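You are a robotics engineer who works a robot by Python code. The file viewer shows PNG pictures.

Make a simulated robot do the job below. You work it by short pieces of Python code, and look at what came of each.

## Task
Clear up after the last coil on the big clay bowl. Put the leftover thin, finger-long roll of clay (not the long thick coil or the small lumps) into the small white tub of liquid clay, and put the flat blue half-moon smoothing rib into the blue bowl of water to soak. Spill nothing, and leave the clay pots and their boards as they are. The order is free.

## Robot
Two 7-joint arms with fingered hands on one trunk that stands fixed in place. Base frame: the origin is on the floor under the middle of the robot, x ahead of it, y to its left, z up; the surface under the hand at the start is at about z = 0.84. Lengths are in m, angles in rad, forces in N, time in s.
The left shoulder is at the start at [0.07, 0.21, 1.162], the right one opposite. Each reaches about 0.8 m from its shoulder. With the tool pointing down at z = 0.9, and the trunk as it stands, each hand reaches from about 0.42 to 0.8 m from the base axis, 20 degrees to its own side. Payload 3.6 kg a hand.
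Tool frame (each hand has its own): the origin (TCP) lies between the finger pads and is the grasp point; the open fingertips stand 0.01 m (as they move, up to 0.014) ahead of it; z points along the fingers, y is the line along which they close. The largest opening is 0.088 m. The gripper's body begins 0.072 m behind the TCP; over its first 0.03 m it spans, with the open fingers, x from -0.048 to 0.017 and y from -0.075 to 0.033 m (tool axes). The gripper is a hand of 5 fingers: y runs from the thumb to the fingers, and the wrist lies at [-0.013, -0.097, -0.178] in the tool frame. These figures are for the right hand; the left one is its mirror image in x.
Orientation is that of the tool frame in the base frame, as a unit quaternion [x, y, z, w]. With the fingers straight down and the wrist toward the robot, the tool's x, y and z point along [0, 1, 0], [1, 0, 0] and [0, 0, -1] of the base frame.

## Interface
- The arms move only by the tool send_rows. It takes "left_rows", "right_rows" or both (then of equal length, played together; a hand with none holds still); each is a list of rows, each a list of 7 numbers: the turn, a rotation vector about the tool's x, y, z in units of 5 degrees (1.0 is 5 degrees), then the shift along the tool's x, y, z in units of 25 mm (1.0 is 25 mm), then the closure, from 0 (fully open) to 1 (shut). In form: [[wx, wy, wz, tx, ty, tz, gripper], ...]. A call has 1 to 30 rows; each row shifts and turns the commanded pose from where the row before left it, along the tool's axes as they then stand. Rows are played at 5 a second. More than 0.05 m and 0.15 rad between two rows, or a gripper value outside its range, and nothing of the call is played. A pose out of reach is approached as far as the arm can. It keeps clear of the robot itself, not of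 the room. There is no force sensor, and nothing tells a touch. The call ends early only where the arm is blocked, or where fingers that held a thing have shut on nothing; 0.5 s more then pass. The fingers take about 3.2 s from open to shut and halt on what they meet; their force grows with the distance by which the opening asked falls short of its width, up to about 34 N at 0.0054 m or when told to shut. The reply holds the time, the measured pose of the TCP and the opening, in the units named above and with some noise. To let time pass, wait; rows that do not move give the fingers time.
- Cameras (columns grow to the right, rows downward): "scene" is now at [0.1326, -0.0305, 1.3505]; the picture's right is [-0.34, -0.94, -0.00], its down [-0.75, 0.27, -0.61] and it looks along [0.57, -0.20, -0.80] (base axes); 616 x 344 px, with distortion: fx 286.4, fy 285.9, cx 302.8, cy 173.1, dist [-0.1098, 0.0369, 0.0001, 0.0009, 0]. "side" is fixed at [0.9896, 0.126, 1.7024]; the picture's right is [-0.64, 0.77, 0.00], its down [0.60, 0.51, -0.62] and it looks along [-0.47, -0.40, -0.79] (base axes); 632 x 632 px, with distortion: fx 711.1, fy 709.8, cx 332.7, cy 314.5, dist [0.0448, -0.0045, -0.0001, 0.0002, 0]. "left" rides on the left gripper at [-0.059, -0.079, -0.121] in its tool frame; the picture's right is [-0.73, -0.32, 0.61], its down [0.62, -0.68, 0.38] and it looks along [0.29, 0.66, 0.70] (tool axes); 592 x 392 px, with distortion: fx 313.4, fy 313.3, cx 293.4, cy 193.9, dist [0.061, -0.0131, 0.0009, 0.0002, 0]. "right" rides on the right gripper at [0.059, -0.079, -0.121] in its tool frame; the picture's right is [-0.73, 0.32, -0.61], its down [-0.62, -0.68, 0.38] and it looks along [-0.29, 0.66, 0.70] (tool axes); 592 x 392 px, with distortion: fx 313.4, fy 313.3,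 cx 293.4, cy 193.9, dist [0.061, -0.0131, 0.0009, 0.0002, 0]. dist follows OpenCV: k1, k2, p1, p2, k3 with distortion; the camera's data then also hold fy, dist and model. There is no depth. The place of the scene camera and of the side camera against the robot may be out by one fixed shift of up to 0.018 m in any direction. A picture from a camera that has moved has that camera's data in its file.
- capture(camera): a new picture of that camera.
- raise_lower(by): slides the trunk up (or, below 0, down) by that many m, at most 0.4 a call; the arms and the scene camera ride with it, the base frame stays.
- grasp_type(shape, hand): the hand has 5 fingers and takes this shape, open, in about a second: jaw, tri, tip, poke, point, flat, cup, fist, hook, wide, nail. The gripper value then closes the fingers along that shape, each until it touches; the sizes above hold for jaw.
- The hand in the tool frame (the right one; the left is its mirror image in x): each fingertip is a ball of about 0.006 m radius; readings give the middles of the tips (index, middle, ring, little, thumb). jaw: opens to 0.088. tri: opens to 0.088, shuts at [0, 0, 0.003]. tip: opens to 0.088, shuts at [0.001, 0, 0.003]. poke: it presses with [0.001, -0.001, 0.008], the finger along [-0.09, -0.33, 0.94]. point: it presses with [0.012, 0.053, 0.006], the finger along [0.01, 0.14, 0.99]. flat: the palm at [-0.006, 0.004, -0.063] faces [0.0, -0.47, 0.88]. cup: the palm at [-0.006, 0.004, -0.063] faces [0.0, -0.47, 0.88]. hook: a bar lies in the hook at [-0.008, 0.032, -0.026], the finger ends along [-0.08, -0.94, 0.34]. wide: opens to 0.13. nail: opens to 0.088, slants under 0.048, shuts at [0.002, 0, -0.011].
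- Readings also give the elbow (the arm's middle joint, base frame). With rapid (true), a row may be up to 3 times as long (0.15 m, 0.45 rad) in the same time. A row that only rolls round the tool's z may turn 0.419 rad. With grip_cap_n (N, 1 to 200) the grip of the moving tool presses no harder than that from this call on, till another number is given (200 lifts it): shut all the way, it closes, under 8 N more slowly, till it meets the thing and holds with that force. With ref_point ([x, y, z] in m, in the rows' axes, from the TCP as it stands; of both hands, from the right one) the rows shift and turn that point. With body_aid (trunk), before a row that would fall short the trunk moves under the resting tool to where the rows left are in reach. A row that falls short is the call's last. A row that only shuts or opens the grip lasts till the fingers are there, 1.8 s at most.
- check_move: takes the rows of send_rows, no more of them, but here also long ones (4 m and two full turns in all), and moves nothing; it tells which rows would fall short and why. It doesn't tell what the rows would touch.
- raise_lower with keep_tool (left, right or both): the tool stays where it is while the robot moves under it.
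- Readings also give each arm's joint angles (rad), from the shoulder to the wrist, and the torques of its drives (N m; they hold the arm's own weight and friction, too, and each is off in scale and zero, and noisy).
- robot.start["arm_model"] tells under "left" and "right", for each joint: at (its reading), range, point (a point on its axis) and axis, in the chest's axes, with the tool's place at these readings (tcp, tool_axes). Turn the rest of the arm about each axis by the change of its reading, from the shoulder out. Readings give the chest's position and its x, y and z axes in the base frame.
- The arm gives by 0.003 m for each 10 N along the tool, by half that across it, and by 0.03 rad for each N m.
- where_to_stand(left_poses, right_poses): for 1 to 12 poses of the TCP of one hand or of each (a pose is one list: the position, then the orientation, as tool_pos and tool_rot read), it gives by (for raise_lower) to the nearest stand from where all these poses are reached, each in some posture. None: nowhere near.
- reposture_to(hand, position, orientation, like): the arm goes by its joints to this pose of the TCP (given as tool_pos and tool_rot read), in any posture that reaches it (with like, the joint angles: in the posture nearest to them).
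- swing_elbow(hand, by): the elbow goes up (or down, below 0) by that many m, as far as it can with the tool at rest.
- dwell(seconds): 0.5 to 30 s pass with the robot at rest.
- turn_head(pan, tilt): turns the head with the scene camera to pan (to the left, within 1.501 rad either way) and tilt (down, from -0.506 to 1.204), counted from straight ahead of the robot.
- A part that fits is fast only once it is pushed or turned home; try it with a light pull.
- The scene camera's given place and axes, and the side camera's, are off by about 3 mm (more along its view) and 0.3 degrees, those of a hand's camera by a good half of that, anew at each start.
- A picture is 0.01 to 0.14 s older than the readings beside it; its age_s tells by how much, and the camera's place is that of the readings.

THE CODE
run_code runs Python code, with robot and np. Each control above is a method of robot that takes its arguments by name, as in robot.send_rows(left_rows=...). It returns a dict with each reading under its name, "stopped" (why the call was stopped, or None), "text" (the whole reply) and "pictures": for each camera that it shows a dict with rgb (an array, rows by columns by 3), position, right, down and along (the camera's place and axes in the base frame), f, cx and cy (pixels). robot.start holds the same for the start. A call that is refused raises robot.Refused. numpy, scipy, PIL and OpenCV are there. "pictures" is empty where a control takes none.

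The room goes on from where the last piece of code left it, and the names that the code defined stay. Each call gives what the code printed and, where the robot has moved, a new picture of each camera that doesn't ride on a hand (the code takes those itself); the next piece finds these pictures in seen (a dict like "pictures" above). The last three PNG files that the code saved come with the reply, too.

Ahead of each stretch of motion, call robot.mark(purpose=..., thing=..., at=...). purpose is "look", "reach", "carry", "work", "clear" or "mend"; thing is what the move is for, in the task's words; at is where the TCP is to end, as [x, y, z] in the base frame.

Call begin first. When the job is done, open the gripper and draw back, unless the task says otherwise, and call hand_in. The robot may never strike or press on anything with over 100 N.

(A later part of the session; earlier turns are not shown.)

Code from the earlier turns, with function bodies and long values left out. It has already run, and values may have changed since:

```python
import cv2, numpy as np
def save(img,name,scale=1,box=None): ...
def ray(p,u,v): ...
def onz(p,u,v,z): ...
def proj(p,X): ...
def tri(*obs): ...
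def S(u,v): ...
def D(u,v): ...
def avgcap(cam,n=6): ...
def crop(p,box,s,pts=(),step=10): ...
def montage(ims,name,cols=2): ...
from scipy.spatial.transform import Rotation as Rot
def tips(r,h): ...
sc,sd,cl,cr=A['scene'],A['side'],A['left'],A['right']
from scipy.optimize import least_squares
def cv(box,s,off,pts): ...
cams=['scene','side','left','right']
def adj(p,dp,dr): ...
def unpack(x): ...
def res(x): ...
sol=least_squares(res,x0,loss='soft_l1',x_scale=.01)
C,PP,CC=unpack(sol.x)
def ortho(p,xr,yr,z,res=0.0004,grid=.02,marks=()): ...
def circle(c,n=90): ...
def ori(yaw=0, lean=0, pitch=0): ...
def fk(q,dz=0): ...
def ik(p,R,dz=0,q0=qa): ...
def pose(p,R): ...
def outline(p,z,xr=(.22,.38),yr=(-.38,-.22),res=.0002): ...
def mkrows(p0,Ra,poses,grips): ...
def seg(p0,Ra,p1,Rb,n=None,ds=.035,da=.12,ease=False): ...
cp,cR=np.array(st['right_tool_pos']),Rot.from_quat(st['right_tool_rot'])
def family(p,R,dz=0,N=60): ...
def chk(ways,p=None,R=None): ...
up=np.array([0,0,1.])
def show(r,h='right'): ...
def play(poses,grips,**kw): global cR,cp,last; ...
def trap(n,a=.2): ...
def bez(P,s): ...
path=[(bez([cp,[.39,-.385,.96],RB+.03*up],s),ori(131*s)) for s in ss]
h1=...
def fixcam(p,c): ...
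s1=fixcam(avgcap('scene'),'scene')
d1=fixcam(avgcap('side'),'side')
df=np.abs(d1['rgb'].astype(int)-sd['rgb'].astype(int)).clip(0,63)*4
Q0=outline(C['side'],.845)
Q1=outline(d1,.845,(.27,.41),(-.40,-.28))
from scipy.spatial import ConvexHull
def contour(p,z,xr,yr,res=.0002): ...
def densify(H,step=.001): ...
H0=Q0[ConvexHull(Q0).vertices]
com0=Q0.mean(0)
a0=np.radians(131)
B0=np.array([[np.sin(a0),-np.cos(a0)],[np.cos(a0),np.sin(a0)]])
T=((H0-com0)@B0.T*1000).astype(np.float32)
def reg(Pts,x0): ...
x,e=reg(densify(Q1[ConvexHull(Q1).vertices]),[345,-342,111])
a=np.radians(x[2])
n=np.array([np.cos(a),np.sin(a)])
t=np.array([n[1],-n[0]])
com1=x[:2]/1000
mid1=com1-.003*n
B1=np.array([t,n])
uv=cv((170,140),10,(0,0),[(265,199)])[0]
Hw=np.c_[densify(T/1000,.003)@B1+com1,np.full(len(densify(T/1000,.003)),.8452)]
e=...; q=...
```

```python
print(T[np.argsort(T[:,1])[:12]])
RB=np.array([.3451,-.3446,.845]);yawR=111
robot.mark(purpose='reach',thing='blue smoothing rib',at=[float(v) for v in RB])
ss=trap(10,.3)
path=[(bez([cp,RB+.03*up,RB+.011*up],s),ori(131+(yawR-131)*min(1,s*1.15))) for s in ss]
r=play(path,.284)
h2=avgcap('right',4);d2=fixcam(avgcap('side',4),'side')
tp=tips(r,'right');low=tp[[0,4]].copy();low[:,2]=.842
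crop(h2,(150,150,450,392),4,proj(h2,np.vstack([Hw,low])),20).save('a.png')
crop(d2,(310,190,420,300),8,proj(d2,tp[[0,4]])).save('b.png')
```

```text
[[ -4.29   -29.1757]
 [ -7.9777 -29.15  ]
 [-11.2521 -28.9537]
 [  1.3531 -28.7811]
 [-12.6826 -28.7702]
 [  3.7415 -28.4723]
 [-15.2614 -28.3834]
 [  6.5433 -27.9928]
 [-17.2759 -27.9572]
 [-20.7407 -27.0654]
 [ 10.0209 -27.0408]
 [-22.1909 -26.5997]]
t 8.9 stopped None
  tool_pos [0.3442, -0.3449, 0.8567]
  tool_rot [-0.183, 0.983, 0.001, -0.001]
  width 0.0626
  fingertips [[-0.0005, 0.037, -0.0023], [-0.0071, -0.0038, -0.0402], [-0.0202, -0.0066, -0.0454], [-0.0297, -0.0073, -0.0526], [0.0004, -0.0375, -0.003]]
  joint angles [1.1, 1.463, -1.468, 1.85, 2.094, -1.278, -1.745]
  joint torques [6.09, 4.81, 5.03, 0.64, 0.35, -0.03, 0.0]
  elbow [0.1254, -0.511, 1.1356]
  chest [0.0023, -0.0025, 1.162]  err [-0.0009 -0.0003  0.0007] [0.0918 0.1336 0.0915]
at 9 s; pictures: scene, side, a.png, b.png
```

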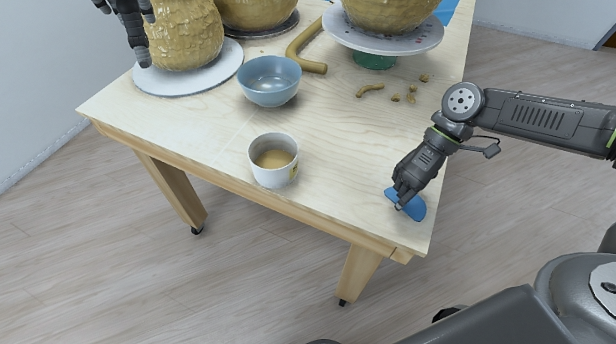

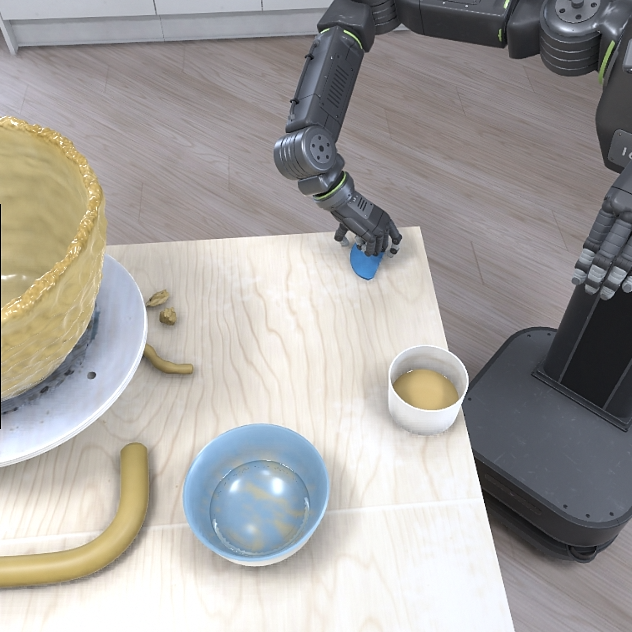

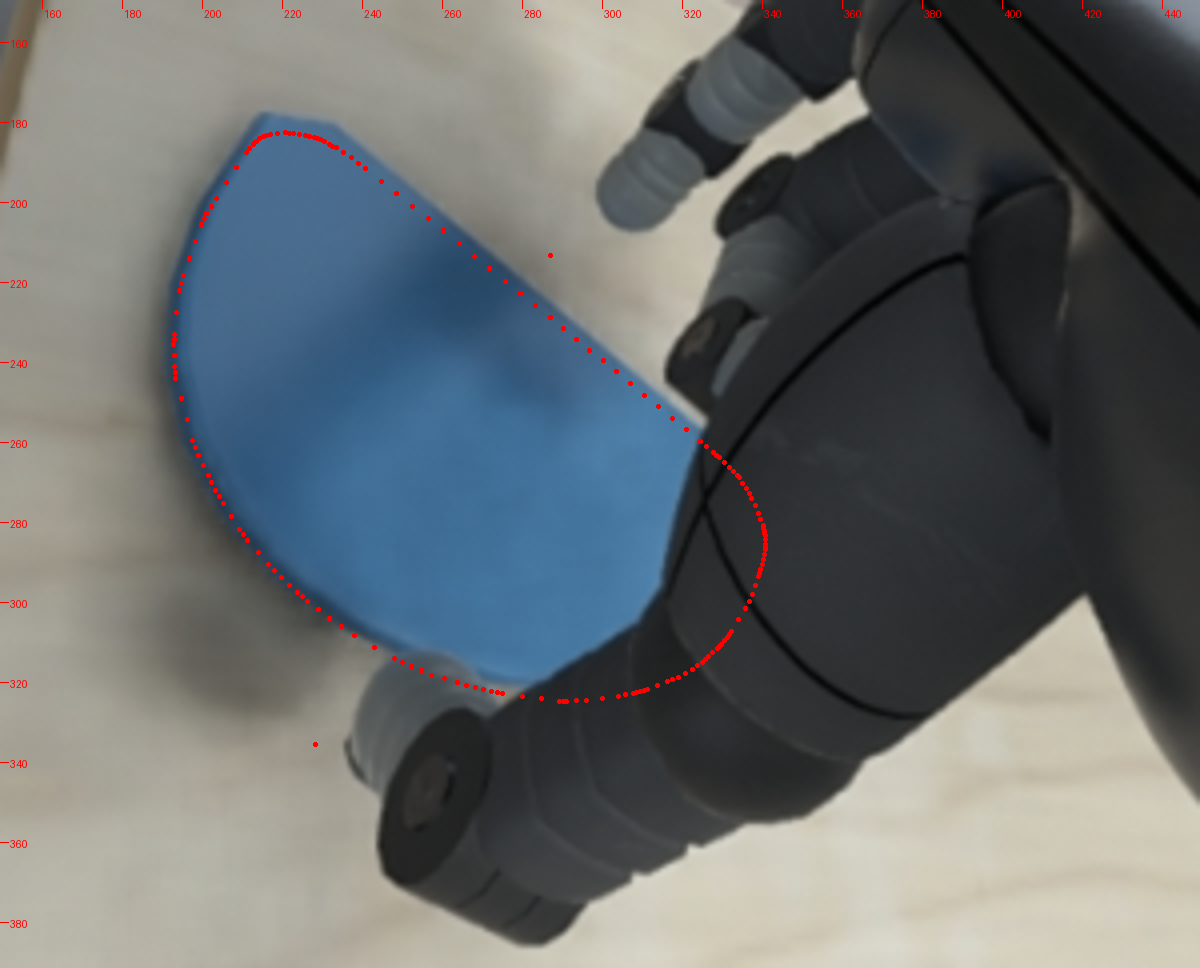

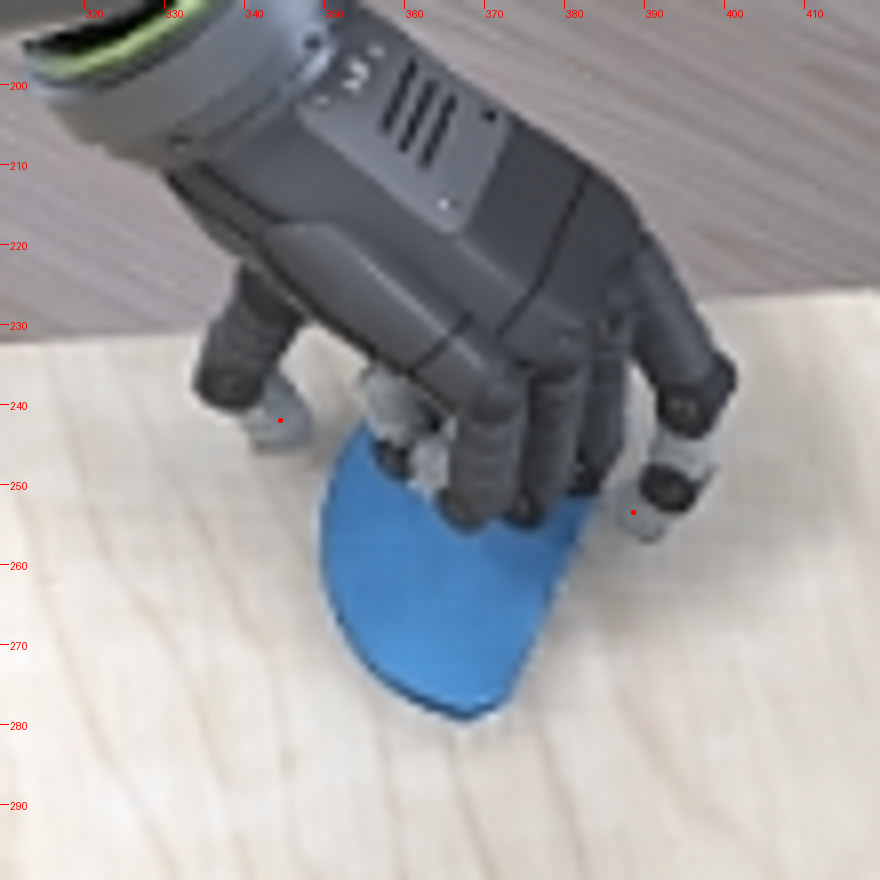

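```python
p=np.array([.3446,-.3443,0])
path=[(p+up*z,ori(yawR)) for z in(.852,.848,.8455,.844)]
r=play(path,[.30,.325,.325,.325],grip_cap_n=5)
h3=avgcap('right',4);d3=fixcam(avgcap('side',4),'side')
tp=tips(r,'right');low=tp[[0,4]].copy();low[:,2]=.842
crop(h3,(150,150,450,392),4,proj(h3,low),20).save('a.png')
crop(d3,(310,190,420,300),8,proj(d3,tp[[0,4]])).save('b.png')
```

```text
t 10.1 stopped None
  tool_pos [0.345, -0.3445, 0.8436]
  tool_rot [-0.183, 0.983, 0.001, -0.001]
  width 0.0594
  fingertips [[0.0005, 0.0363, -0.0038], [-0.0071, -0.0038, -0.0402], [-0.0202, -0.0066, -0.0454], [-0.0297, -0.0073, -0.0526], [0.0002, -0.0359, -0.0049]]
  joint angles [1.077, 1.449, -1.478, 1.833, 2.087, -1.253, -1.765]
  joint torques [6.25, 5.05, 5.02, 1.11, 0.41, -0.02, -0.01]
  elbow [0.1331, -0.5116, 1.1345]
  chest [0.0024, -0.0025, 1.162]  err [ 0.0004 -0.0002 -0.0004] [0.0918 0.1336 0.0915]
at 10 s; pictures: scene, side, a.png, b.png
```

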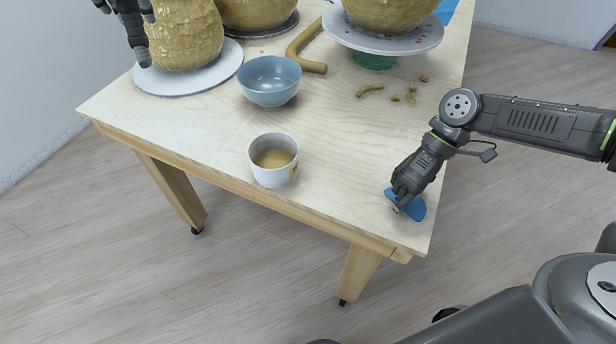

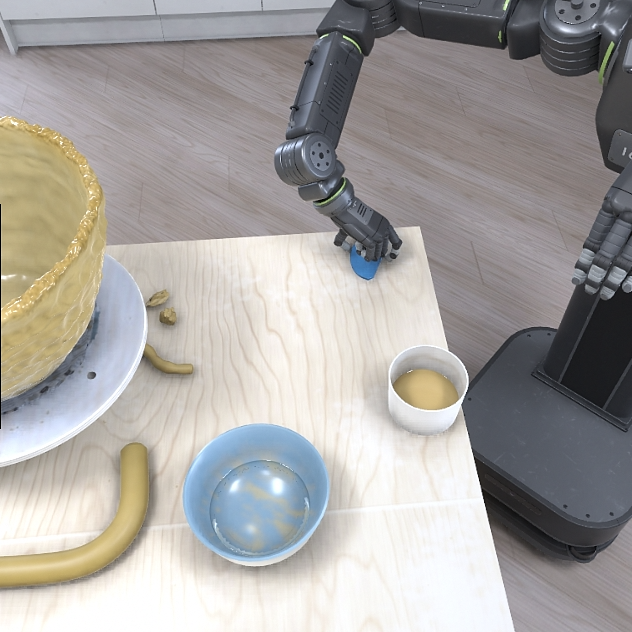

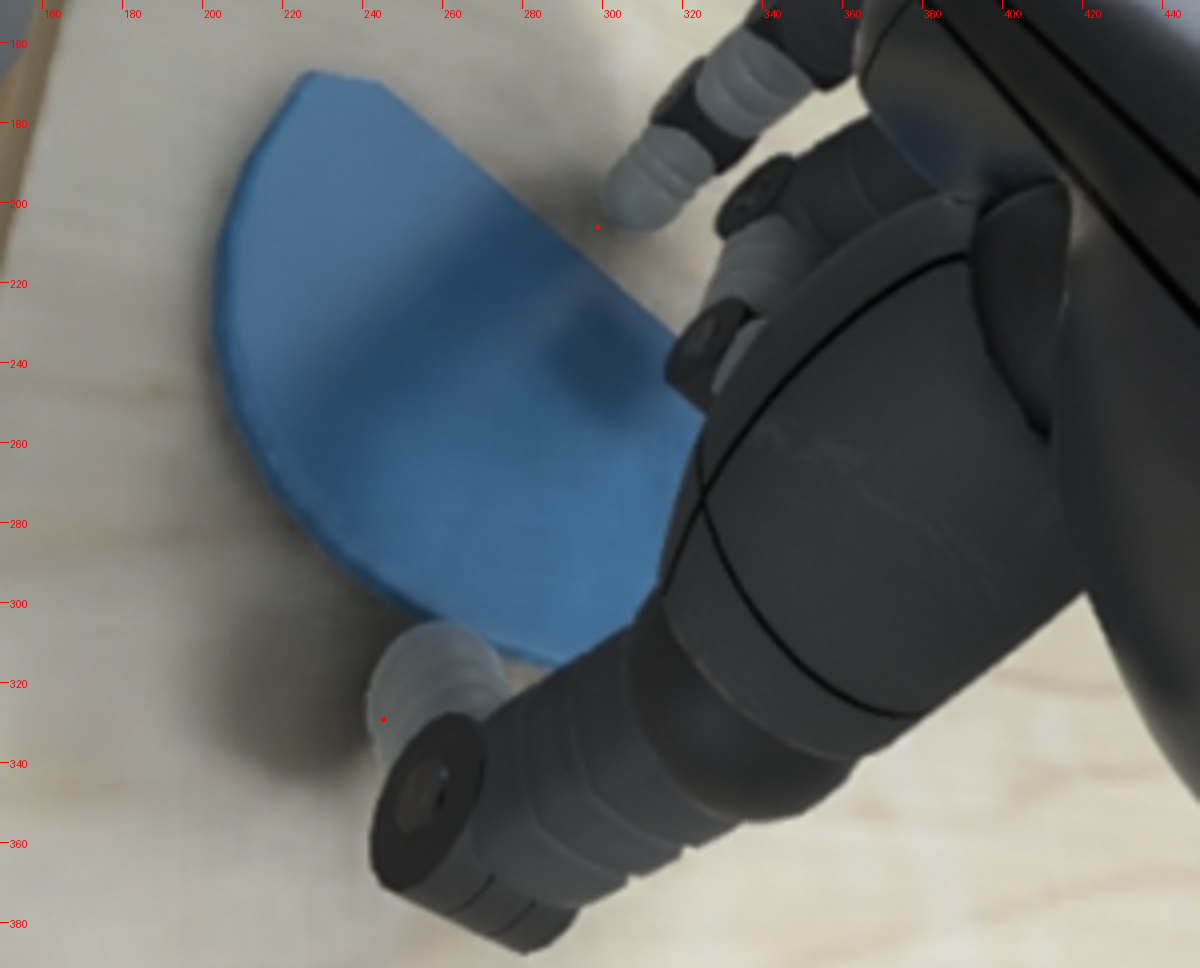

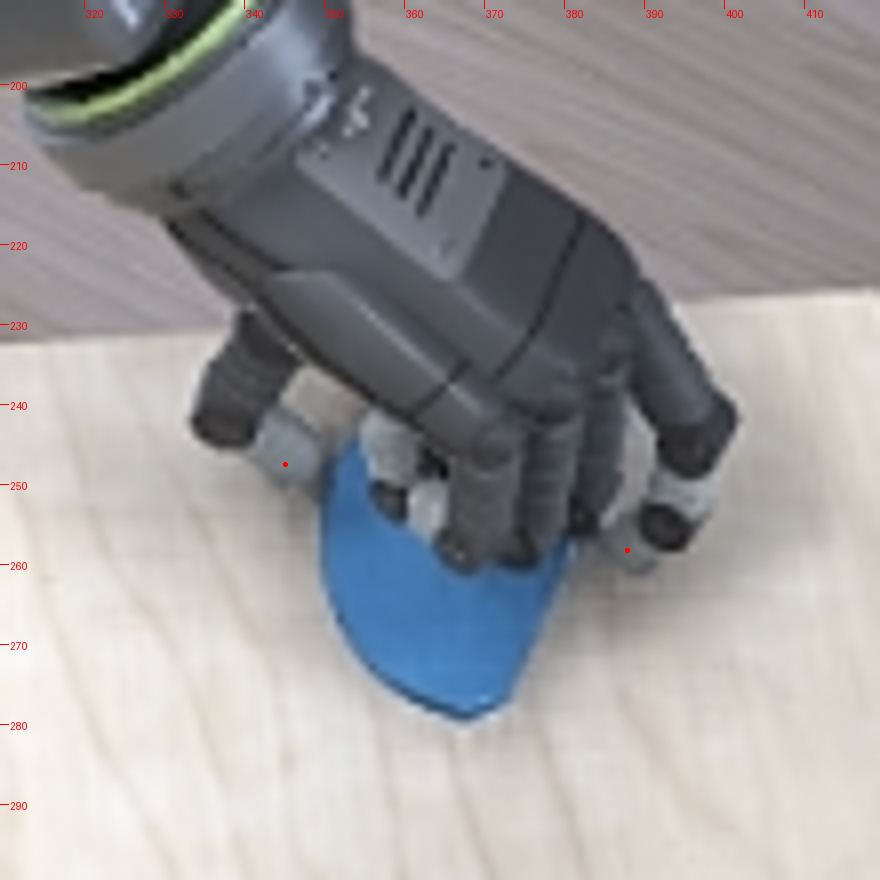

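```python
def edgepts(p,box):
    im=p['rgb'].astype(np.float32);b=(im[...,2]-im[...,0])/(im.sum(2)+1)*3
    s=4;B=cv2.resize(b[box[1]:box[3],box[0]:box[2]],None,fx=s,fy=s,interpolation=cv2.INTER_LINEAR)
    cs,_=cv2.findContours((B>.2).astype(np.uint8),cv2.RETR_EXTERNAL,cv2.CHAIN_APPROX_NONE);c=max(cs,key=len)[:,0]
    c=c[(c[:,0]>2)&(c[:,1]>2)&(c[:,0]<B.shape[1]-3)&(c[:,1]<B.shape[0]-3)]
    return (c+.5)/s-.5+box[:2]
oB=[(h1,*cv((165,250),10,(600,0),[(1025,280)])[0]),(h2,*cv((150,150),4,(0,0),[(334,122)])[0]),(h3,*cv((150,150),4,(0,0),[(382,81)])[0])]
oA=[(h1,*cv((165,250),10,(600,0),[(843,222)])[0]),(h2,*cv((150,150),4,(0,0),[(268,111)])[0]),(h3,*cv((150,150),4,(0,0),[(314,69)])[0])]
print(tri(*oB),tri(*oA))
print(last['text'][-900:])
```

```text
(array([ 0.2994, -0.335 ,  0.8489]), [np.float64(0.00011752772998636937), np.float64(0.0002665241296468026), np.float64(0.00014903979642257124)]) (array([ 0.2943, -0.3429,  0.8492]), [np.float64(5.6302475423888365e-05), np.float64(0.00029004574413356386), np.float64(0.00023400576336277522)])
left_joint angles: [2.379, 0.433, -1.763, 1.861, 1.679, -1.412, 1.405]
left_joint torques: [10.13, 0.84, 4.82, -4.07, -0.56, 0.14, 0.04]
left_elbow: [0.2745, 0.3126, 1.3694]
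right_tool_pos: [0.345, -0.3445, 0.8436]
right_tool_rot: [-0.183, 0.983, 0.001, -0.001]
right_width: 0.0594
right_shape: nail
right_fingertips: [[0.0005, 0.0363, -0.0038], [-0.0071, -0.0038, -0.0402], [-0.0202, -0.0066, -0.0454], [-0.0297, -0.0073, -0.0526], [0.0002, -0.0359, -0.0049]]
right_joint angles: [1.077, 1.449, -1.478, 1.833, 2.087, -1.253, -1.765]
right_joint torques: [6.25, 5.05, 5.02, 1.11, 0.41, -0.02, -0.01]
right_elbow: [0.1331, -0.5116, 1.1345]
right joints allow a turn about the tool's z of: [1.222, -1.222]
trunk travel left (down, up): [-0.698, 0.242]
chest position: [0.0024, -0.0025, 1.162]
chest axes: [[1.0, 0.0, -0.0022], [0.0, 1.0, 0.0013], [0.0022, -0.0013, 1.0]]
head pan, tilt: [-0.344, 0.918]
at 10 s; pictures: none, as the robot has not moved
```

```python
r=play([(p+up*z,ori(yawR)) for z in(.8423,.8407)],.325)
h3=avgcap('right',4)
crop(h3,(150,150,450,392),4,(),20).save('a.png')
```

```text
t 10.7 stopped None
  tool_pos [0.3421, -0.3442, 0.8416]
  tool_rot [-0.183, 0.983, 0.0, 0.0]
  width 0.059
  fingertips [[0.0005, 0.0363, -0.0038], [-0.0071, -0.0038, -0.0402], [-0.0202, -0.0066, -0.0454], [-0.0297, -0.0073, -0.0526], [0.0002, -0.0359, -0.0049]]
  joint angles [1.073, 1.449, -1.48, 1.834, 2.086, -1.246, -1.766]
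  joint torques [5.28, 6.06, 4.29, 0.46, 0.11, -0.06, 0.01]
  elbow [0.1331, -0.5116, 1.1345]
  chest [0.0022, -0.0023, 1.1621]  err [-0.0025  0.0001  0.0009] [0.     0.     0.0915]
at 11 s; pictures: scene, side, a.png
```

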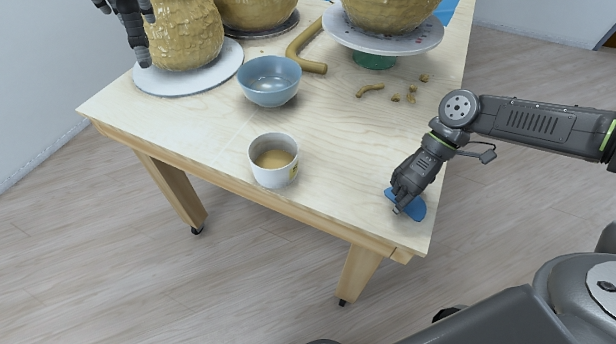

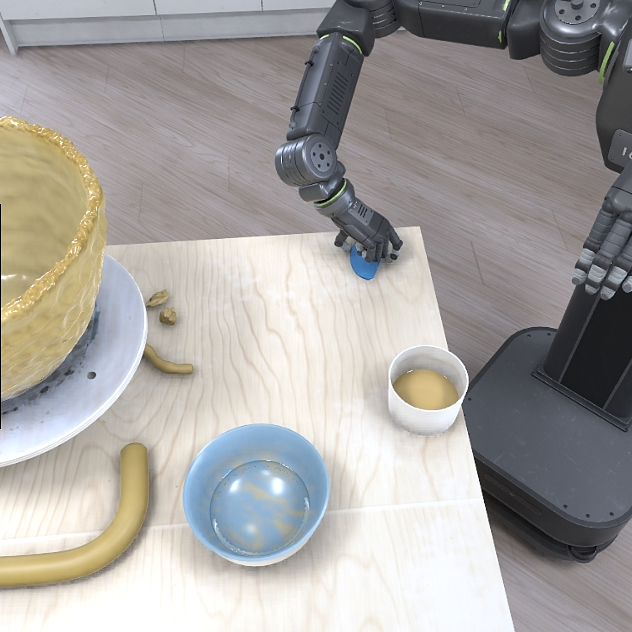

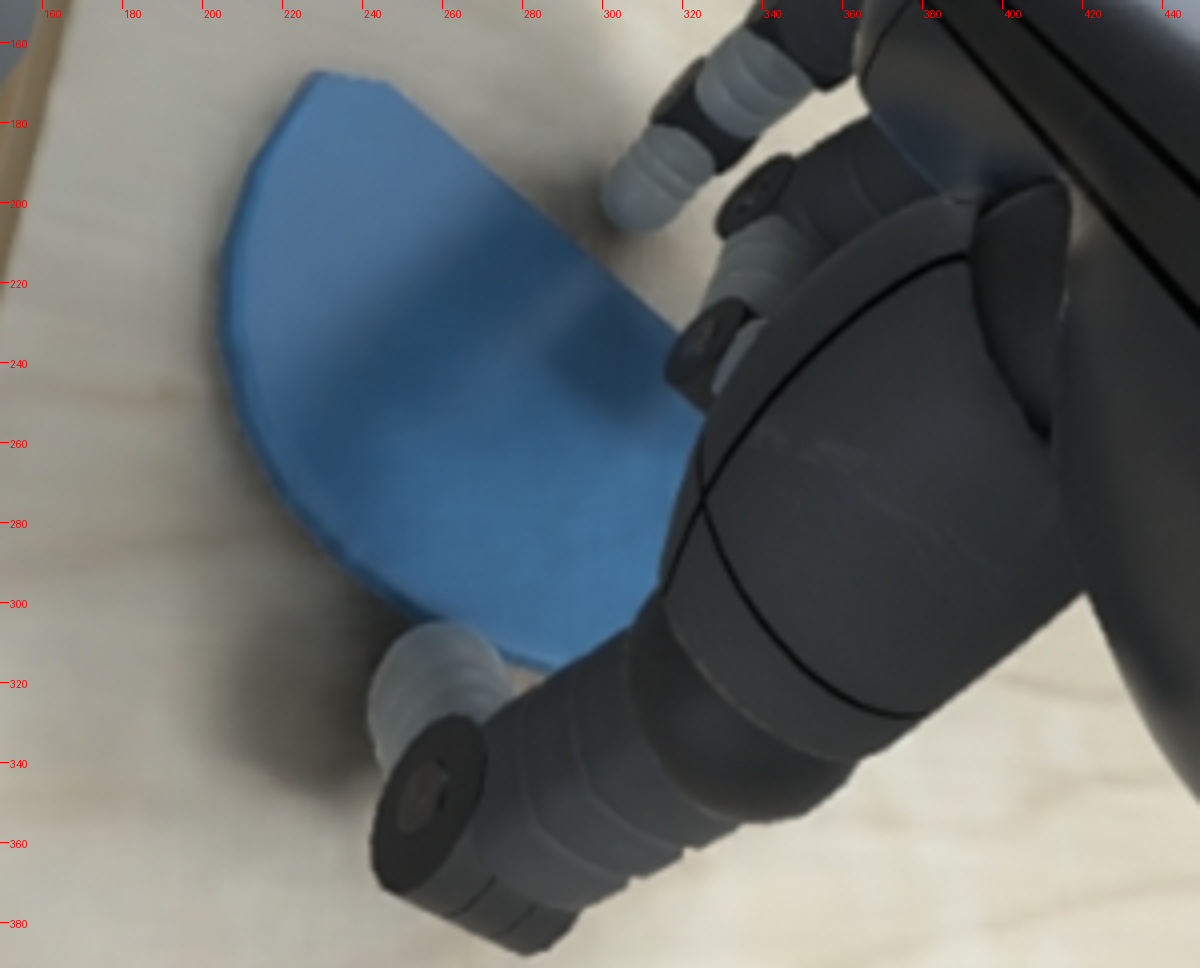

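```python
r=play([(p+up*z,ori(yawR)) for z in(.8395,.8385,.8378,.8378,.8378)],1.0,grip_cap_n=5)
h3=avgcap('right',4);d3=fixcam(avgcap('side',4),'side')
crop(h3,(150,150,450,392),4,(),20).save('a.png')
crop(d3,(310,190,420,300),8).save('b.png')
```

```text
t 12.3 stopped None
  tool_pos [0.3451, -0.3446, 0.8398]
  tool_rot [-0.183, 0.983, 0.002, -0.001]
  width 0.0445
  fingertips [[0.0007, 0.0285, -0.0096], [-0.0078, -0.0028, -0.0461], [-0.0195, -0.0064, -0.0507], [-0.0306, -0.0069, -0.0556], [0.0005, -0.0292, -0.0114]]
  joint angles [1.068, 1.44, -1.482, 1.819, 2.087, -1.248, -1.777]
  joint torques [6.05, 5.44, 4.75, 0.4, 0.05, 0.05, 0.03]
  elbow [0.1308, -0.5153, 1.1318]
  chest [0.002, -0.0021, 1.162]  err [ 0.0005 -0.0003  0.002 ] [0.2045 0.1545 0.0915]
at 12 s; pictures: scene, side, a.png, b.png
```

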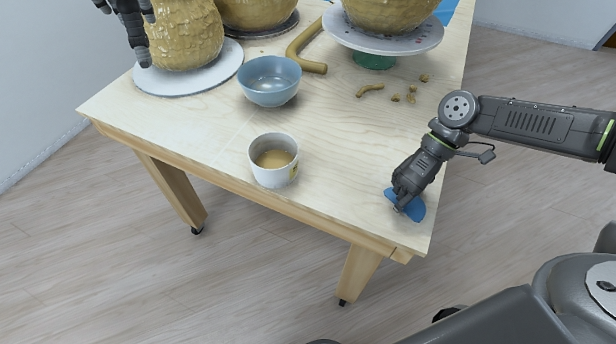

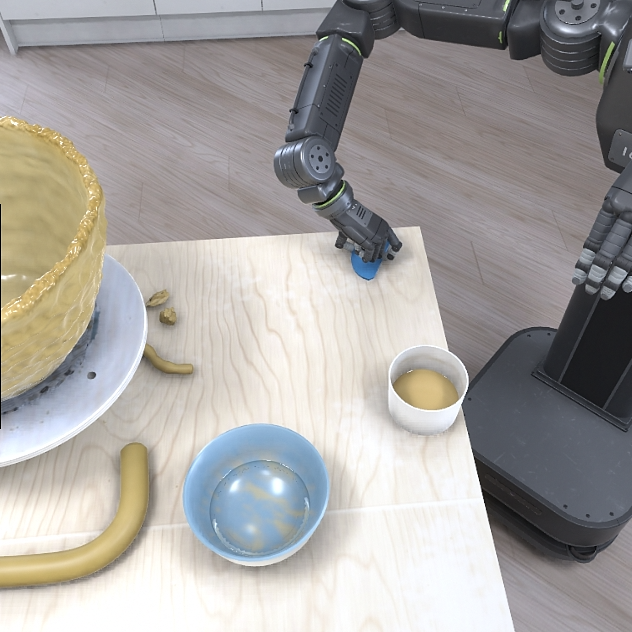

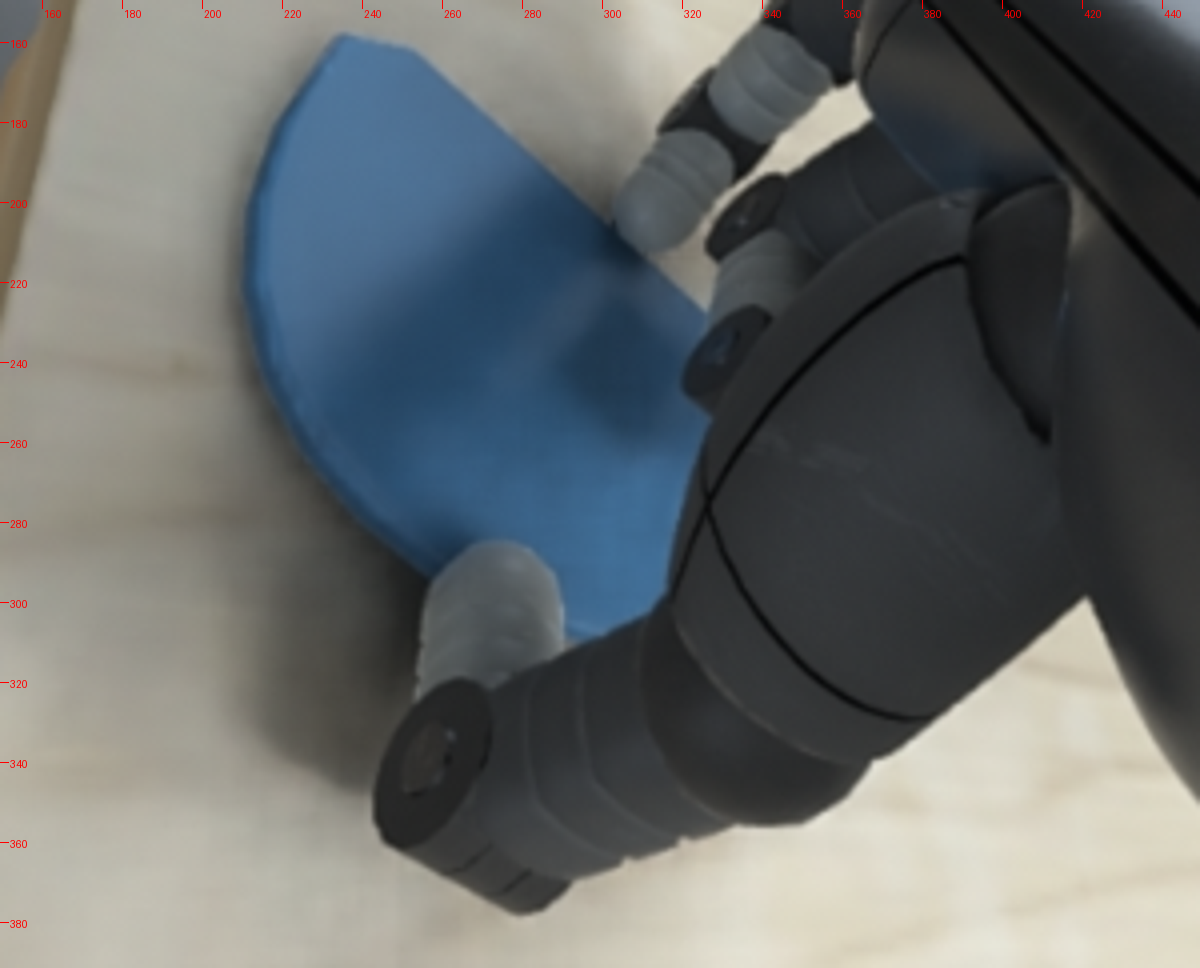

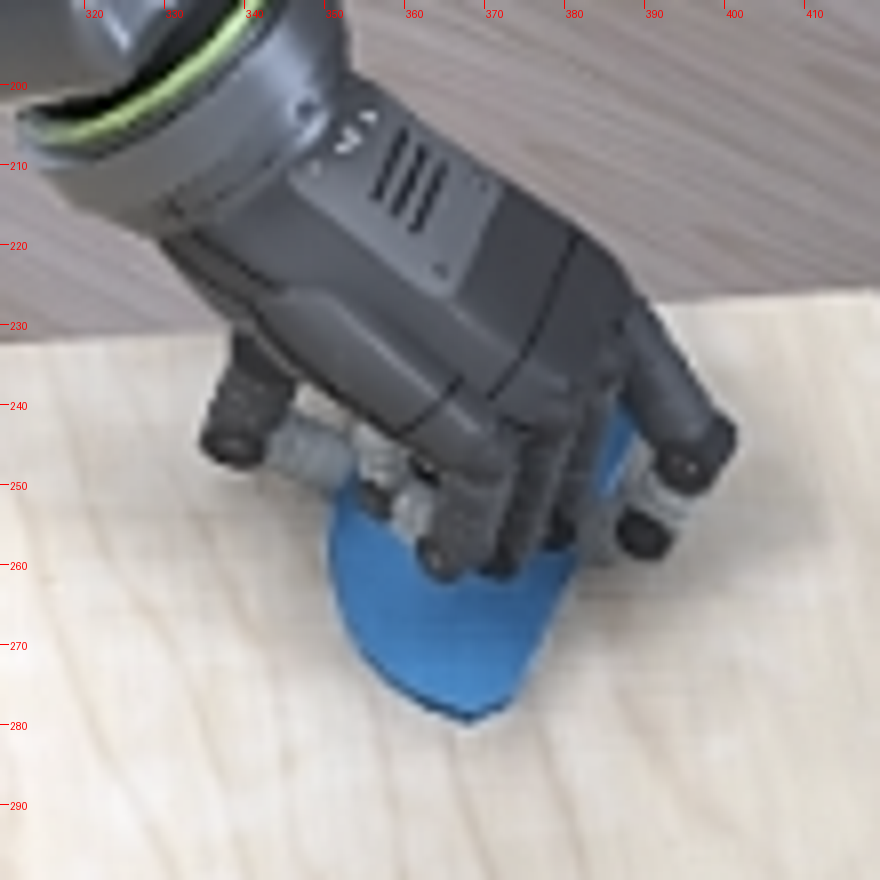

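```python
robot.mark(purpose='carry',thing='blue smoothing rib',at=[.771,-.175,.875])
r=play([(p+up*z,ori(yawR)) for z in(.843,.851,.859)],1.0)
h4=avgcap('right',4);d4=fixcam(avgcap('side',4),'side');s4=fixcam(avgcap('scene',4),'scene')
crop(h4,(150,130,450,392),4,(),20).save('a.png')
montage([crop(d4,(310,190,420,300),6),crop(s4,(370,150,450,230),8)],'b.png')
```

```text
t 13.6 stopped None
  tool_pos [0.3426, -0.3456, 0.8599]
  tool_rot [-0.183, 0.983, 0.001, 0.0]
  width 0.0458
  fingertips [[0.0007, 0.0285, -0.0096], [-0.0079, -0.002, -0.0477], [-0.0209, -0.0036, -0.0545], [-0.0305, -0.005, -0.0589], [0.0005, -0.0292, -0.0114]]
  joint angles [1.091, 1.47, -1.452, 1.855, 2.094, -1.285, -1.742]
  joint torques [6.86, 5.54, 5.69, 0.87, 0.49, -0.13, 0.05]
  elbow [0.1237, -0.5127, 1.1383]
  chest [0.0023, -0.0026, 1.162]  err [-0.002  -0.0013  0.0009] [0.1127 0.0209 0.0915]
at 14 s; pictures: scene, side, a.png, b.png
```

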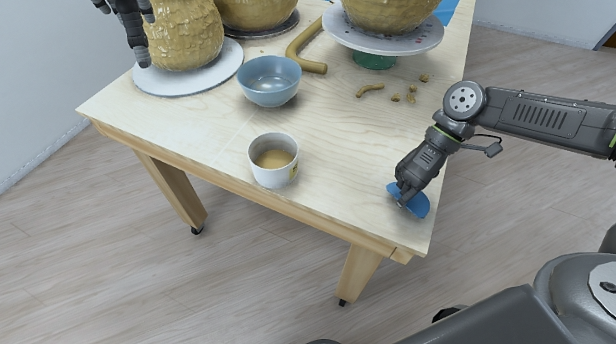

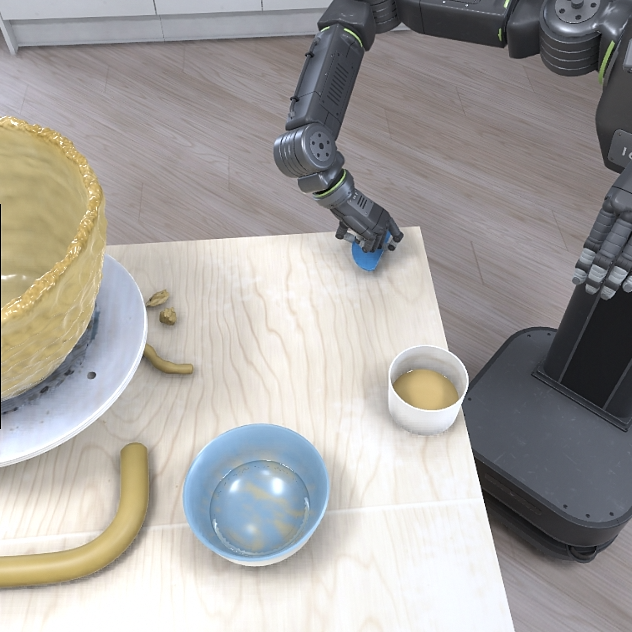

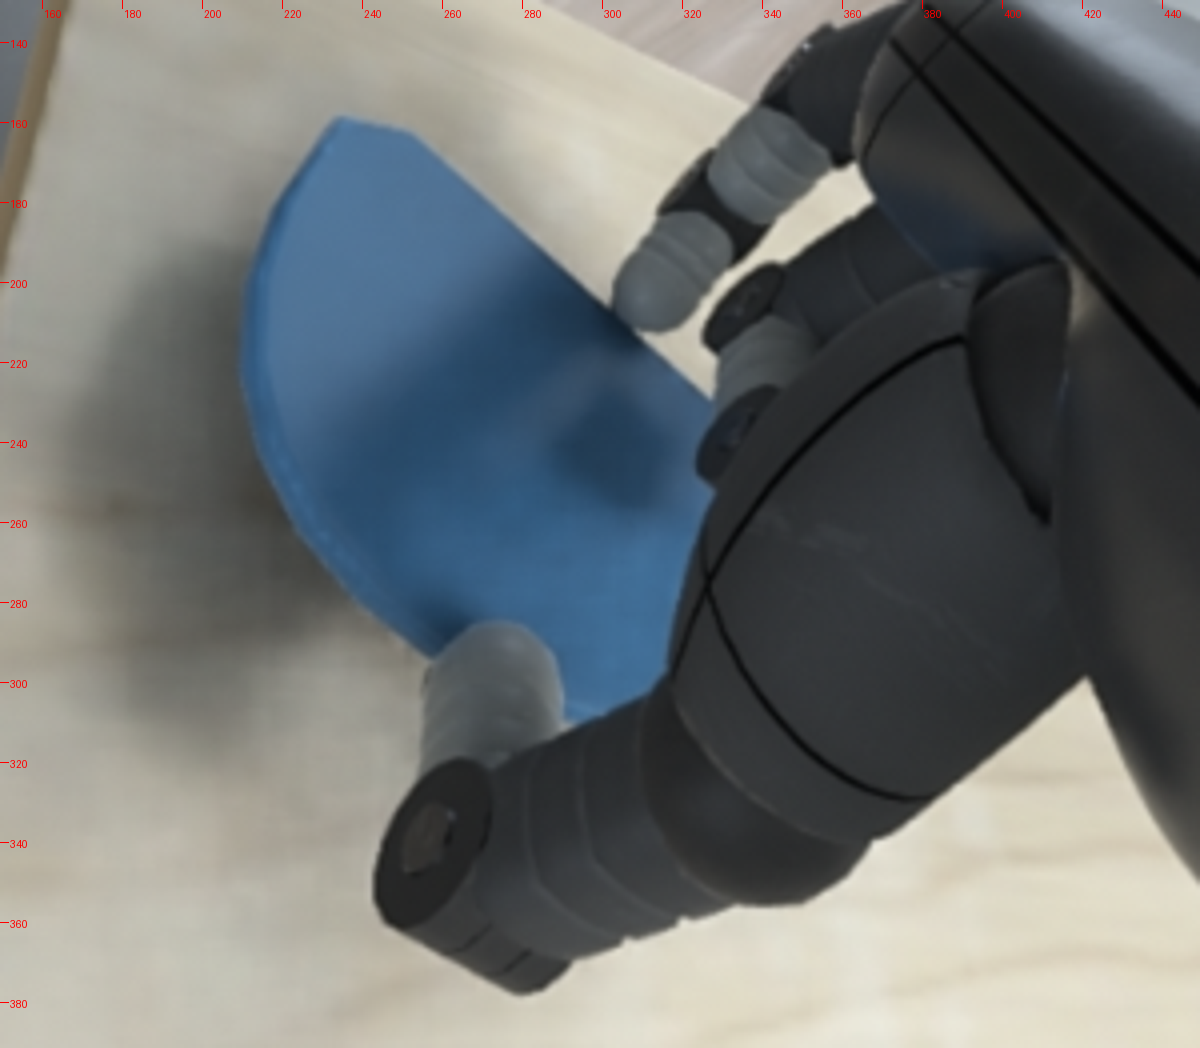

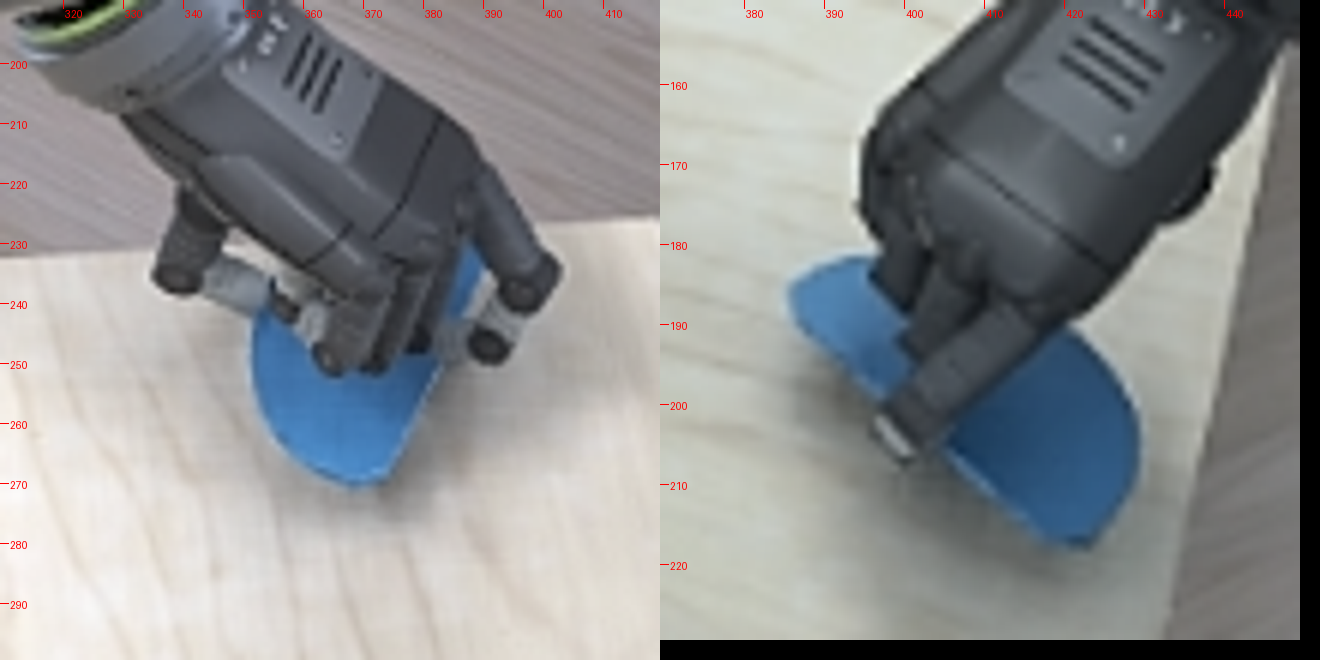

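```python
Rl=Rot.from_quat(last['right_tool_rot']);pl=np.array(last['right_tool_pos'])
X,e=tri((h4,*cv((150,130),4,(0,0),[(490,890)])[0]),(d4,*cv((310,190),6,(0,0),[(176,268)])[0]));print('thumb joint',Rl.inv().apply(X-pl),e)
BW=np.array([.772,-.175,.878])
for pit in(5,8,10,12,15): print(pit,ik(BW,ori(5,0,pit),0,np.array([1.1,.3,-.9,.7,.7,-.7,.2])))
ss=trap(30,.25)
top=np.array([.768,-.176,.945])
def sm(u): u=np.clip(u,0,1);return u*u*(3-2*u)
path=[(bez([cp,[.47,-.32,.885],[.60,-.25,.985],top],s),ori(yawR+(5-yawR)*s,0,12*sm((s-.3)/.7))) for s in ss]
def sim(path,q=None):
    q=np.array(last['right_joint angles']) if q is None else q
    for p_,R in path:
        q,e=ik(p_,R,0,q);J=fk(q)[2];cam=p_+R.apply([.059,-.079,-.121])
        cl_=[np.hypot(*(X[:2]-CC['turn'][:2]))-.176 for X in(p_,J[5],J[6],cam)]
        print(p_.round(3),q.round(2),round(e,2),'elb',J[3].round(2),np.round(cl_,3),'tub',round(np.hypot(*(p_[:2]-CC['tub'][:2])),3))
    return q
sim(path);chk(path[1::2]+[(BW,ori(5,0,12))])
```

```text
thumb joint [-0.004  -0.0457 -0.0179] [np.float64(0.0006809365394245067), np.float64(0.0006809365394244441)]
5 (array([ 1.3131,  0.0482, -0.83  ,  0.195 ,  0.8044, -0.7084,  0.015 ]), np.float64(0.1354049240232399))
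8 (array([ 1.2213,  0.1559, -0.8819,  0.4674,  0.7384, -0.7413,  0.1772]), np.float64(0.0002552062456850867))
10 (array([ 1.1855,  0.1949, -0.8921,  0.5625,  0.701 , -0.7324,  0.2387]), np.float64(9.681221909722267e-05))
12 (array([ 1.1554,  0.2241, -0.8949,  0.6342,  0.6626, -0.7167,  0.2885]), np.float64(3.767114859352486e-05))
15 (array([ 1.1142,  0.2569, -0.8889,  0.718 ,  0.6002, -0.6874,  0.3516]), np.float64(8.095305091322278e-05))
[ 0.346 -0.344  0.859] [ 1.09  1.46 -1.45  1.84  2.1  -1.28 -1.74] 0.0 elb [ 0.13 -0.51  1.14] [0.359 0.289 0.308 0.359] tub 0.287
[ 0.349 -0.343  0.86 ] [ 1.09  1.45 -1.45  1.83  2.1  -1.28 -1.73] 0.0 elb [ 0.13 -0.51  1.14] [0.356 0.287 0.306 0.357] tub 0.285
[ 0.355 -0.342  0.861] [ 1.1   1.44 -1.45  1.82  2.1  -1.27 -1.7 ] 0.0 elb [ 0.13 -0.51  1.13] [0.352 0.284 0.302 0.355] tub 0.281
[ 0.362 -0.341  0.863] [ 1.1   1.43 -1.44  1.81  2.11 -1.26 -1.67] 0.0 elb [ 0.14 -0.51  1.13] [0.345 0.28  0.297 0.351] tub 0.275
[ 0.373 -0.338  0.866] [ 1.11  1.42 -1.44  1.79  2.11 -1.24 -1.62] 0.0 elb [ 0.14 -0.51  1.13] [0.337 0.274 0.291 0.347] tub 0.267
[ 0.385 -0.335  0.87 ] [ 1.12  1.4  -1.43  1.78  2.11 -1.22 -1.57] 0.0 elb [ 0.14 -0.51  1.13] [0.327 0.268 0.283 0.341] tub 0.258
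[ 0.4   -0.331  0.874] [ 1.14  1.38 -1.42  1.76  2.11 -1.19 -1.5 ] 0.0 elb [ 0.15 -0.51  1.13] [0.315 0.261 0.274 0.335] tub 0.248
[ 0.417 -0.326  0.88 ] [ 1.15  1.35 -1.41  1.74  2.1  -1.16 -1.41] 0.0 elb [ 0.16 -0.5   1.13] [0.302 0.253 0.264 0.327] tub 0.236
[ 0.434 -0.32   0.887] [ 1.17  1.33 -1.41  1.72  2.08 -1.13 -1.32] 0.0 elb [ 0.17 -0.5   1.13] [0.289 0.246 0.255 0.32 ] tub 0.224
[ 0.451 -0.314  0.893] [ 1.19  1.3  -1.4   1.7   2.06 -1.1  -1.22] 0.0 elb [ 0.17 -0.5   1.13] [0.277 0.239 0.245 0.312] tub 0.213
[ 0.468 -0.308  0.9  ] [ 1.22  1.27 -1.4   1.68  2.03 -1.07 -1.12] 0.0 elb [ 0.18 -0.49  1.13] [0.265 0.232 0.237 0.305] tub 0.202
[ 0.486 -0.301  0.907] [ 1.24  1.23 -1.4   1.66  2.   -1.04 -1.02] 0.0 elb [ 0.19 -0.49  1.13] [0.254 0.225 0.229 0.298] tub 0.192
[ 0.504 -0.294  0.914] [ 1.26  1.2  -1.4   1.64  1.96 -1.01 -0.92] 0.0 elb [ 0.2  -0.49  1.12] [0.243 0.22  0.221 0.291] tub 0.183
[ 0.522 -0.287  0.92 ] [ 1.28  1.17 -1.4   1.62  1.93 -0.97 -0.82] 0.0 elb [ 0.21 -0.48  1.12] [0.234 0.214 0.214 0.285] tub 0.175
[ 0.54  -0.279  0.927] [ 1.3   1.13 -1.4   1.59  1.89 -0.93 -0.71] 0.0 elb [ 0.22 -0.48  1.13] [0.224 0.21  0.207 0.279] tub 0.17
[ 0.559 -0.271  0.933] [ 1.32  1.09 -1.41  1.57  1.84 -0.89 -0.61] 0.0 elb [ 0.23 -0.47  1.13] [0.216 0.206 0.202 0.274] tub 0.166
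[ 0.578 -0.262  0.938] [ 1.34  1.05 -1.42  1.54  1.78 -0.85 -0.49] 0.0 elb [ 0.24 -0.46  1.13] [0.209 0.203 0.197 0.27 ] tub 0.164
[ 0.597 -0.254  0.943] [ 1.36  1.01 -1.43  1.51  1.71 -0.82 -0.37] 0.0 elb [ 0.25 -0.46  1.13] [0.202 0.201 0.193 0.266] tub 0.165
[ 0.616 -0.245  0.947] [ 1.38  0.96 -1.45  1.48  1.63 -0.78 -0.24] 0.0 elb [ 0.27 -0.45  1.13] [0.197 0.199 0.19  0.263] tub 0.168
[ 0.636 -0.236  0.95 ] [ 1.4   0.91 -1.46  1.44  1.55 -0.75 -0.11] 0.0 elb [ 0.28 -0.44  1.13] [0.192 0.199 0.189 0.262] tub 0.174
[ 0.656 -0.227  0.953] [ 1.41  0.86 -1.48  1.4   1.45 -0.73  0.03] 0.0 elb [ 0.29 -0.42  1.13] [0.189 0.2   0.188 0.261] tub 0.183
[ 0.676 -0.217  0.954] [ 1.42  0.79 -1.49  1.34  1.35 -0.71  0.17] 0.0 elb [ 0.3  -0.41  1.13] [0.188 0.202 0.189 0.261] tub 0.194
[ 0.697 -0.208  0.954] [ 1.43  0.72 -1.5   1.27  1.26 -0.71  0.3 ] 0.0 elb [ 0.32 -0.39  1.13] [0.187 0.205 0.191 0.263] tub 0.207
[ 0.716 -0.199  0.953] [ 1.43  0.65 -1.51  1.19  1.18 -0.71  0.4 ] 0.0 elb [ 0.33 -0.37  1.13] [0.188 0.208 0.193 0.265] tub 0.22
[ 0.731 -0.192  0.952] [ 1.44  0.58 -1.51  1.1   1.13 -0.71  0.47] 0.0 elb [ 0.34 -0.35  1.13] [0.19  0.212 0.196 0.268] tub 0.232
[ 0.744 -0.186  0.95 ] [ 1.44  0.52 -1.52  1.02  1.1  -0.71  0.52] 0.0 elb [ 0.35 -0.34  1.13] [0.191 0.215 0.199 0.271] tub 0.242
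[ 0.755 -0.182  0.948] [ 1.44  0.46 -1.52  0.95  1.08 -0.71  0.54] 0.0 elb [ 0.36 -0.32  1.13] [0.193 0.218 0.201 0.273] tub 0.251
[ 0.762 -0.179  0.946] [ 1.44  0.42 -1.52  0.88  1.07 -0.71  0.56] 0.0 elb [ 0.36 -0.31  1.13] [0.195 0.22  0.203 0.275] tub 0.257
[ 0.767 -0.177  0.945] [ 1.44  0.39 -1.52  0.84  1.07 -0.71  0.56] 0.0 elb [ 0.36 -0.3   1.13] [0.196 0.221 0.205 0.276] tub 0.261
[ 0.768 -0.176  0.945] [ 1.44  0.38 -1.52  0.83  1.07 -0.71  0.56] 0.0 elb [ 0.36 -0.3   1.13] [0.196 0.222 0.205 0.277] tub 0.262
every row is in reach
at 14 s; pictures: scene, side
```

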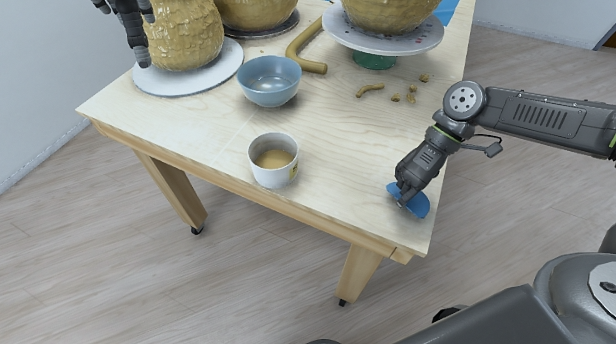

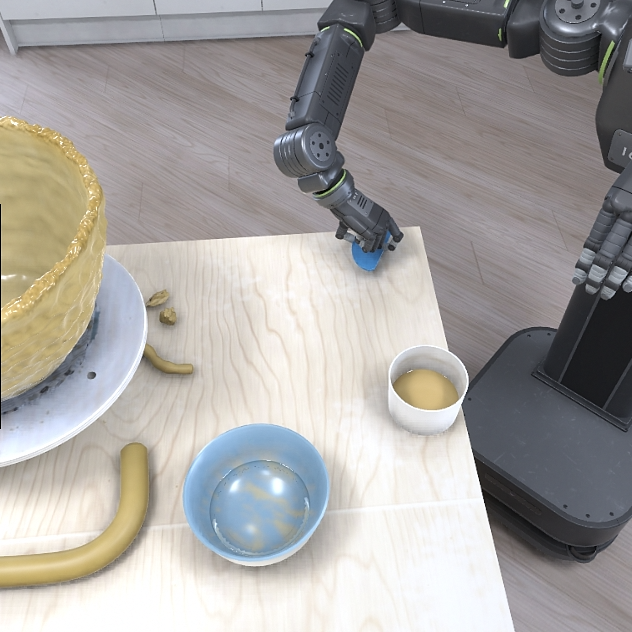

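```python
top=np.array([.768,-.176,.95])
path=[(bez([cp,[.46,-.325,.90],[.60,-.25,1.0],top],s),ori(yawR+(5-yawR)*s,0,12*sm((s-.3)/.7))) for s in ss]
r=chk(path[1::2]+[(BW,ori(5,0,12))])
if 'every row' in r['text']:
    r=play(path,1.0)
    h5=avgcap('right',4);d5=fixcam(avgcap('side',4),'side');s5=fixcam(avgcap('scene',4),'scene')
    crop(h5,(0,0,592,392),2,proj(h5,np.vstack([circle(CC['bowl']),circle([*CC['bowl'][:2],.8672,.0606],40)])),50).save('a.png')
    montage([crop(d5,(150,340,390,590),3,step=20),crop(s5,(220,10,340,130),6)],'b.png')
```

```text
every row is in reach
t 18.2 stopped stopped in row 21 (right hand): the held thing left the tool; the commanded pose is now the measured one
  tool_pos [0.6385, -0.2351, 0.9633]
  tool_rot [0.475, 0.877, 0.061, 0.031]
  width 0.0289
  fingertips [[0.0008, 0.0181, -0.0103], [-0.0068, -0.0022, -0.0403], [-0.0215, -0.0055, -0.0477], [-0.0308, -0.0073, -0.0514], [0.0013, -0.0216, -0.0105]]
  joint angles [1.436, 0.918, -1.471, 1.464, 1.525, -0.77, -0.051]
  joint torques [13.55, 0.95, 6.07, 0.66, 0.07, 0.62, 0.01]
  elbow [0.2746, -0.4367, 1.1356]
  chest [0.0045, -0.0011, 1.1611]  err [-0.1295 -0.0591  0.0133] [-1.1748  4.0329 28.1274]
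time_s: 18.2
left_tool_pos: [0.4605, 0.0212, 1.201]
left_tool_rot: [0.707, 0.708, 0.0, -0.001]
left_width: 0.0875
left_shape: jaw
left_fingertips: [[-0.0053, 0.0483, 0.0017], [0.0088, 0.0498, 0.0034], [0.0231, 0.0503, -0.0007], [0.0357, 0.0481, -0.0149], [0.0002, -0.0499, 0.0018]]
left_joint angles: [2.382, 0.433, -1.761, 1.862, 1.681, -1.415, 1.407]
left_joint torques: [10.6, 1.32, 4.95, -3.81, -0.56, 0.13, 0.06]
left_elbow: [0.2737, 0.3127, 1.3688]
right_tool_pos: [0.6385, -0.2351, 0.9633]
right_tool_rot: [0.475, 0.877, 0.061, 0.031]
right_width: 0.0289
right_shape: nail
right_fingertips: [[0.0008, 0.0181, -0.0103], [-0.0068, -0.0022, -0.0403], [-0.0215, -0.0055, -0.0477], [-0.0308, -0.0073, -0.0514], [0.0013, -0.0216, -0.0105]]
right_joint angles: [1.436, 0.918, -1.471, 1.464, 1.525, -0.77, -0.051]
right_joint torques: [13.55, 0.95, 6.07, 0.66, 0.07, 0.62, 0.01]
right_elbow: [0.2746, -0.4367, 1.1356]
right joints allow a turn about the tool's z of: [2.269, -1.047]
trunk travel left (down, up): [-0.697, 0.243]
chest position: [0.0045, -0.0011, 1.1611]
chest axes: [[1.0, 0.0, -0.0032], [0.0, 1.0, 0.0006], [0.0032, -0.0006, 1.0]]
head pan, tilt: [-0.344, 0.918]
stopped in row 21 (right hand): the held thing left the tool; the commanded pose is now the measured one
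at 19 s; pictures: scene, side, a.png, b.png
```

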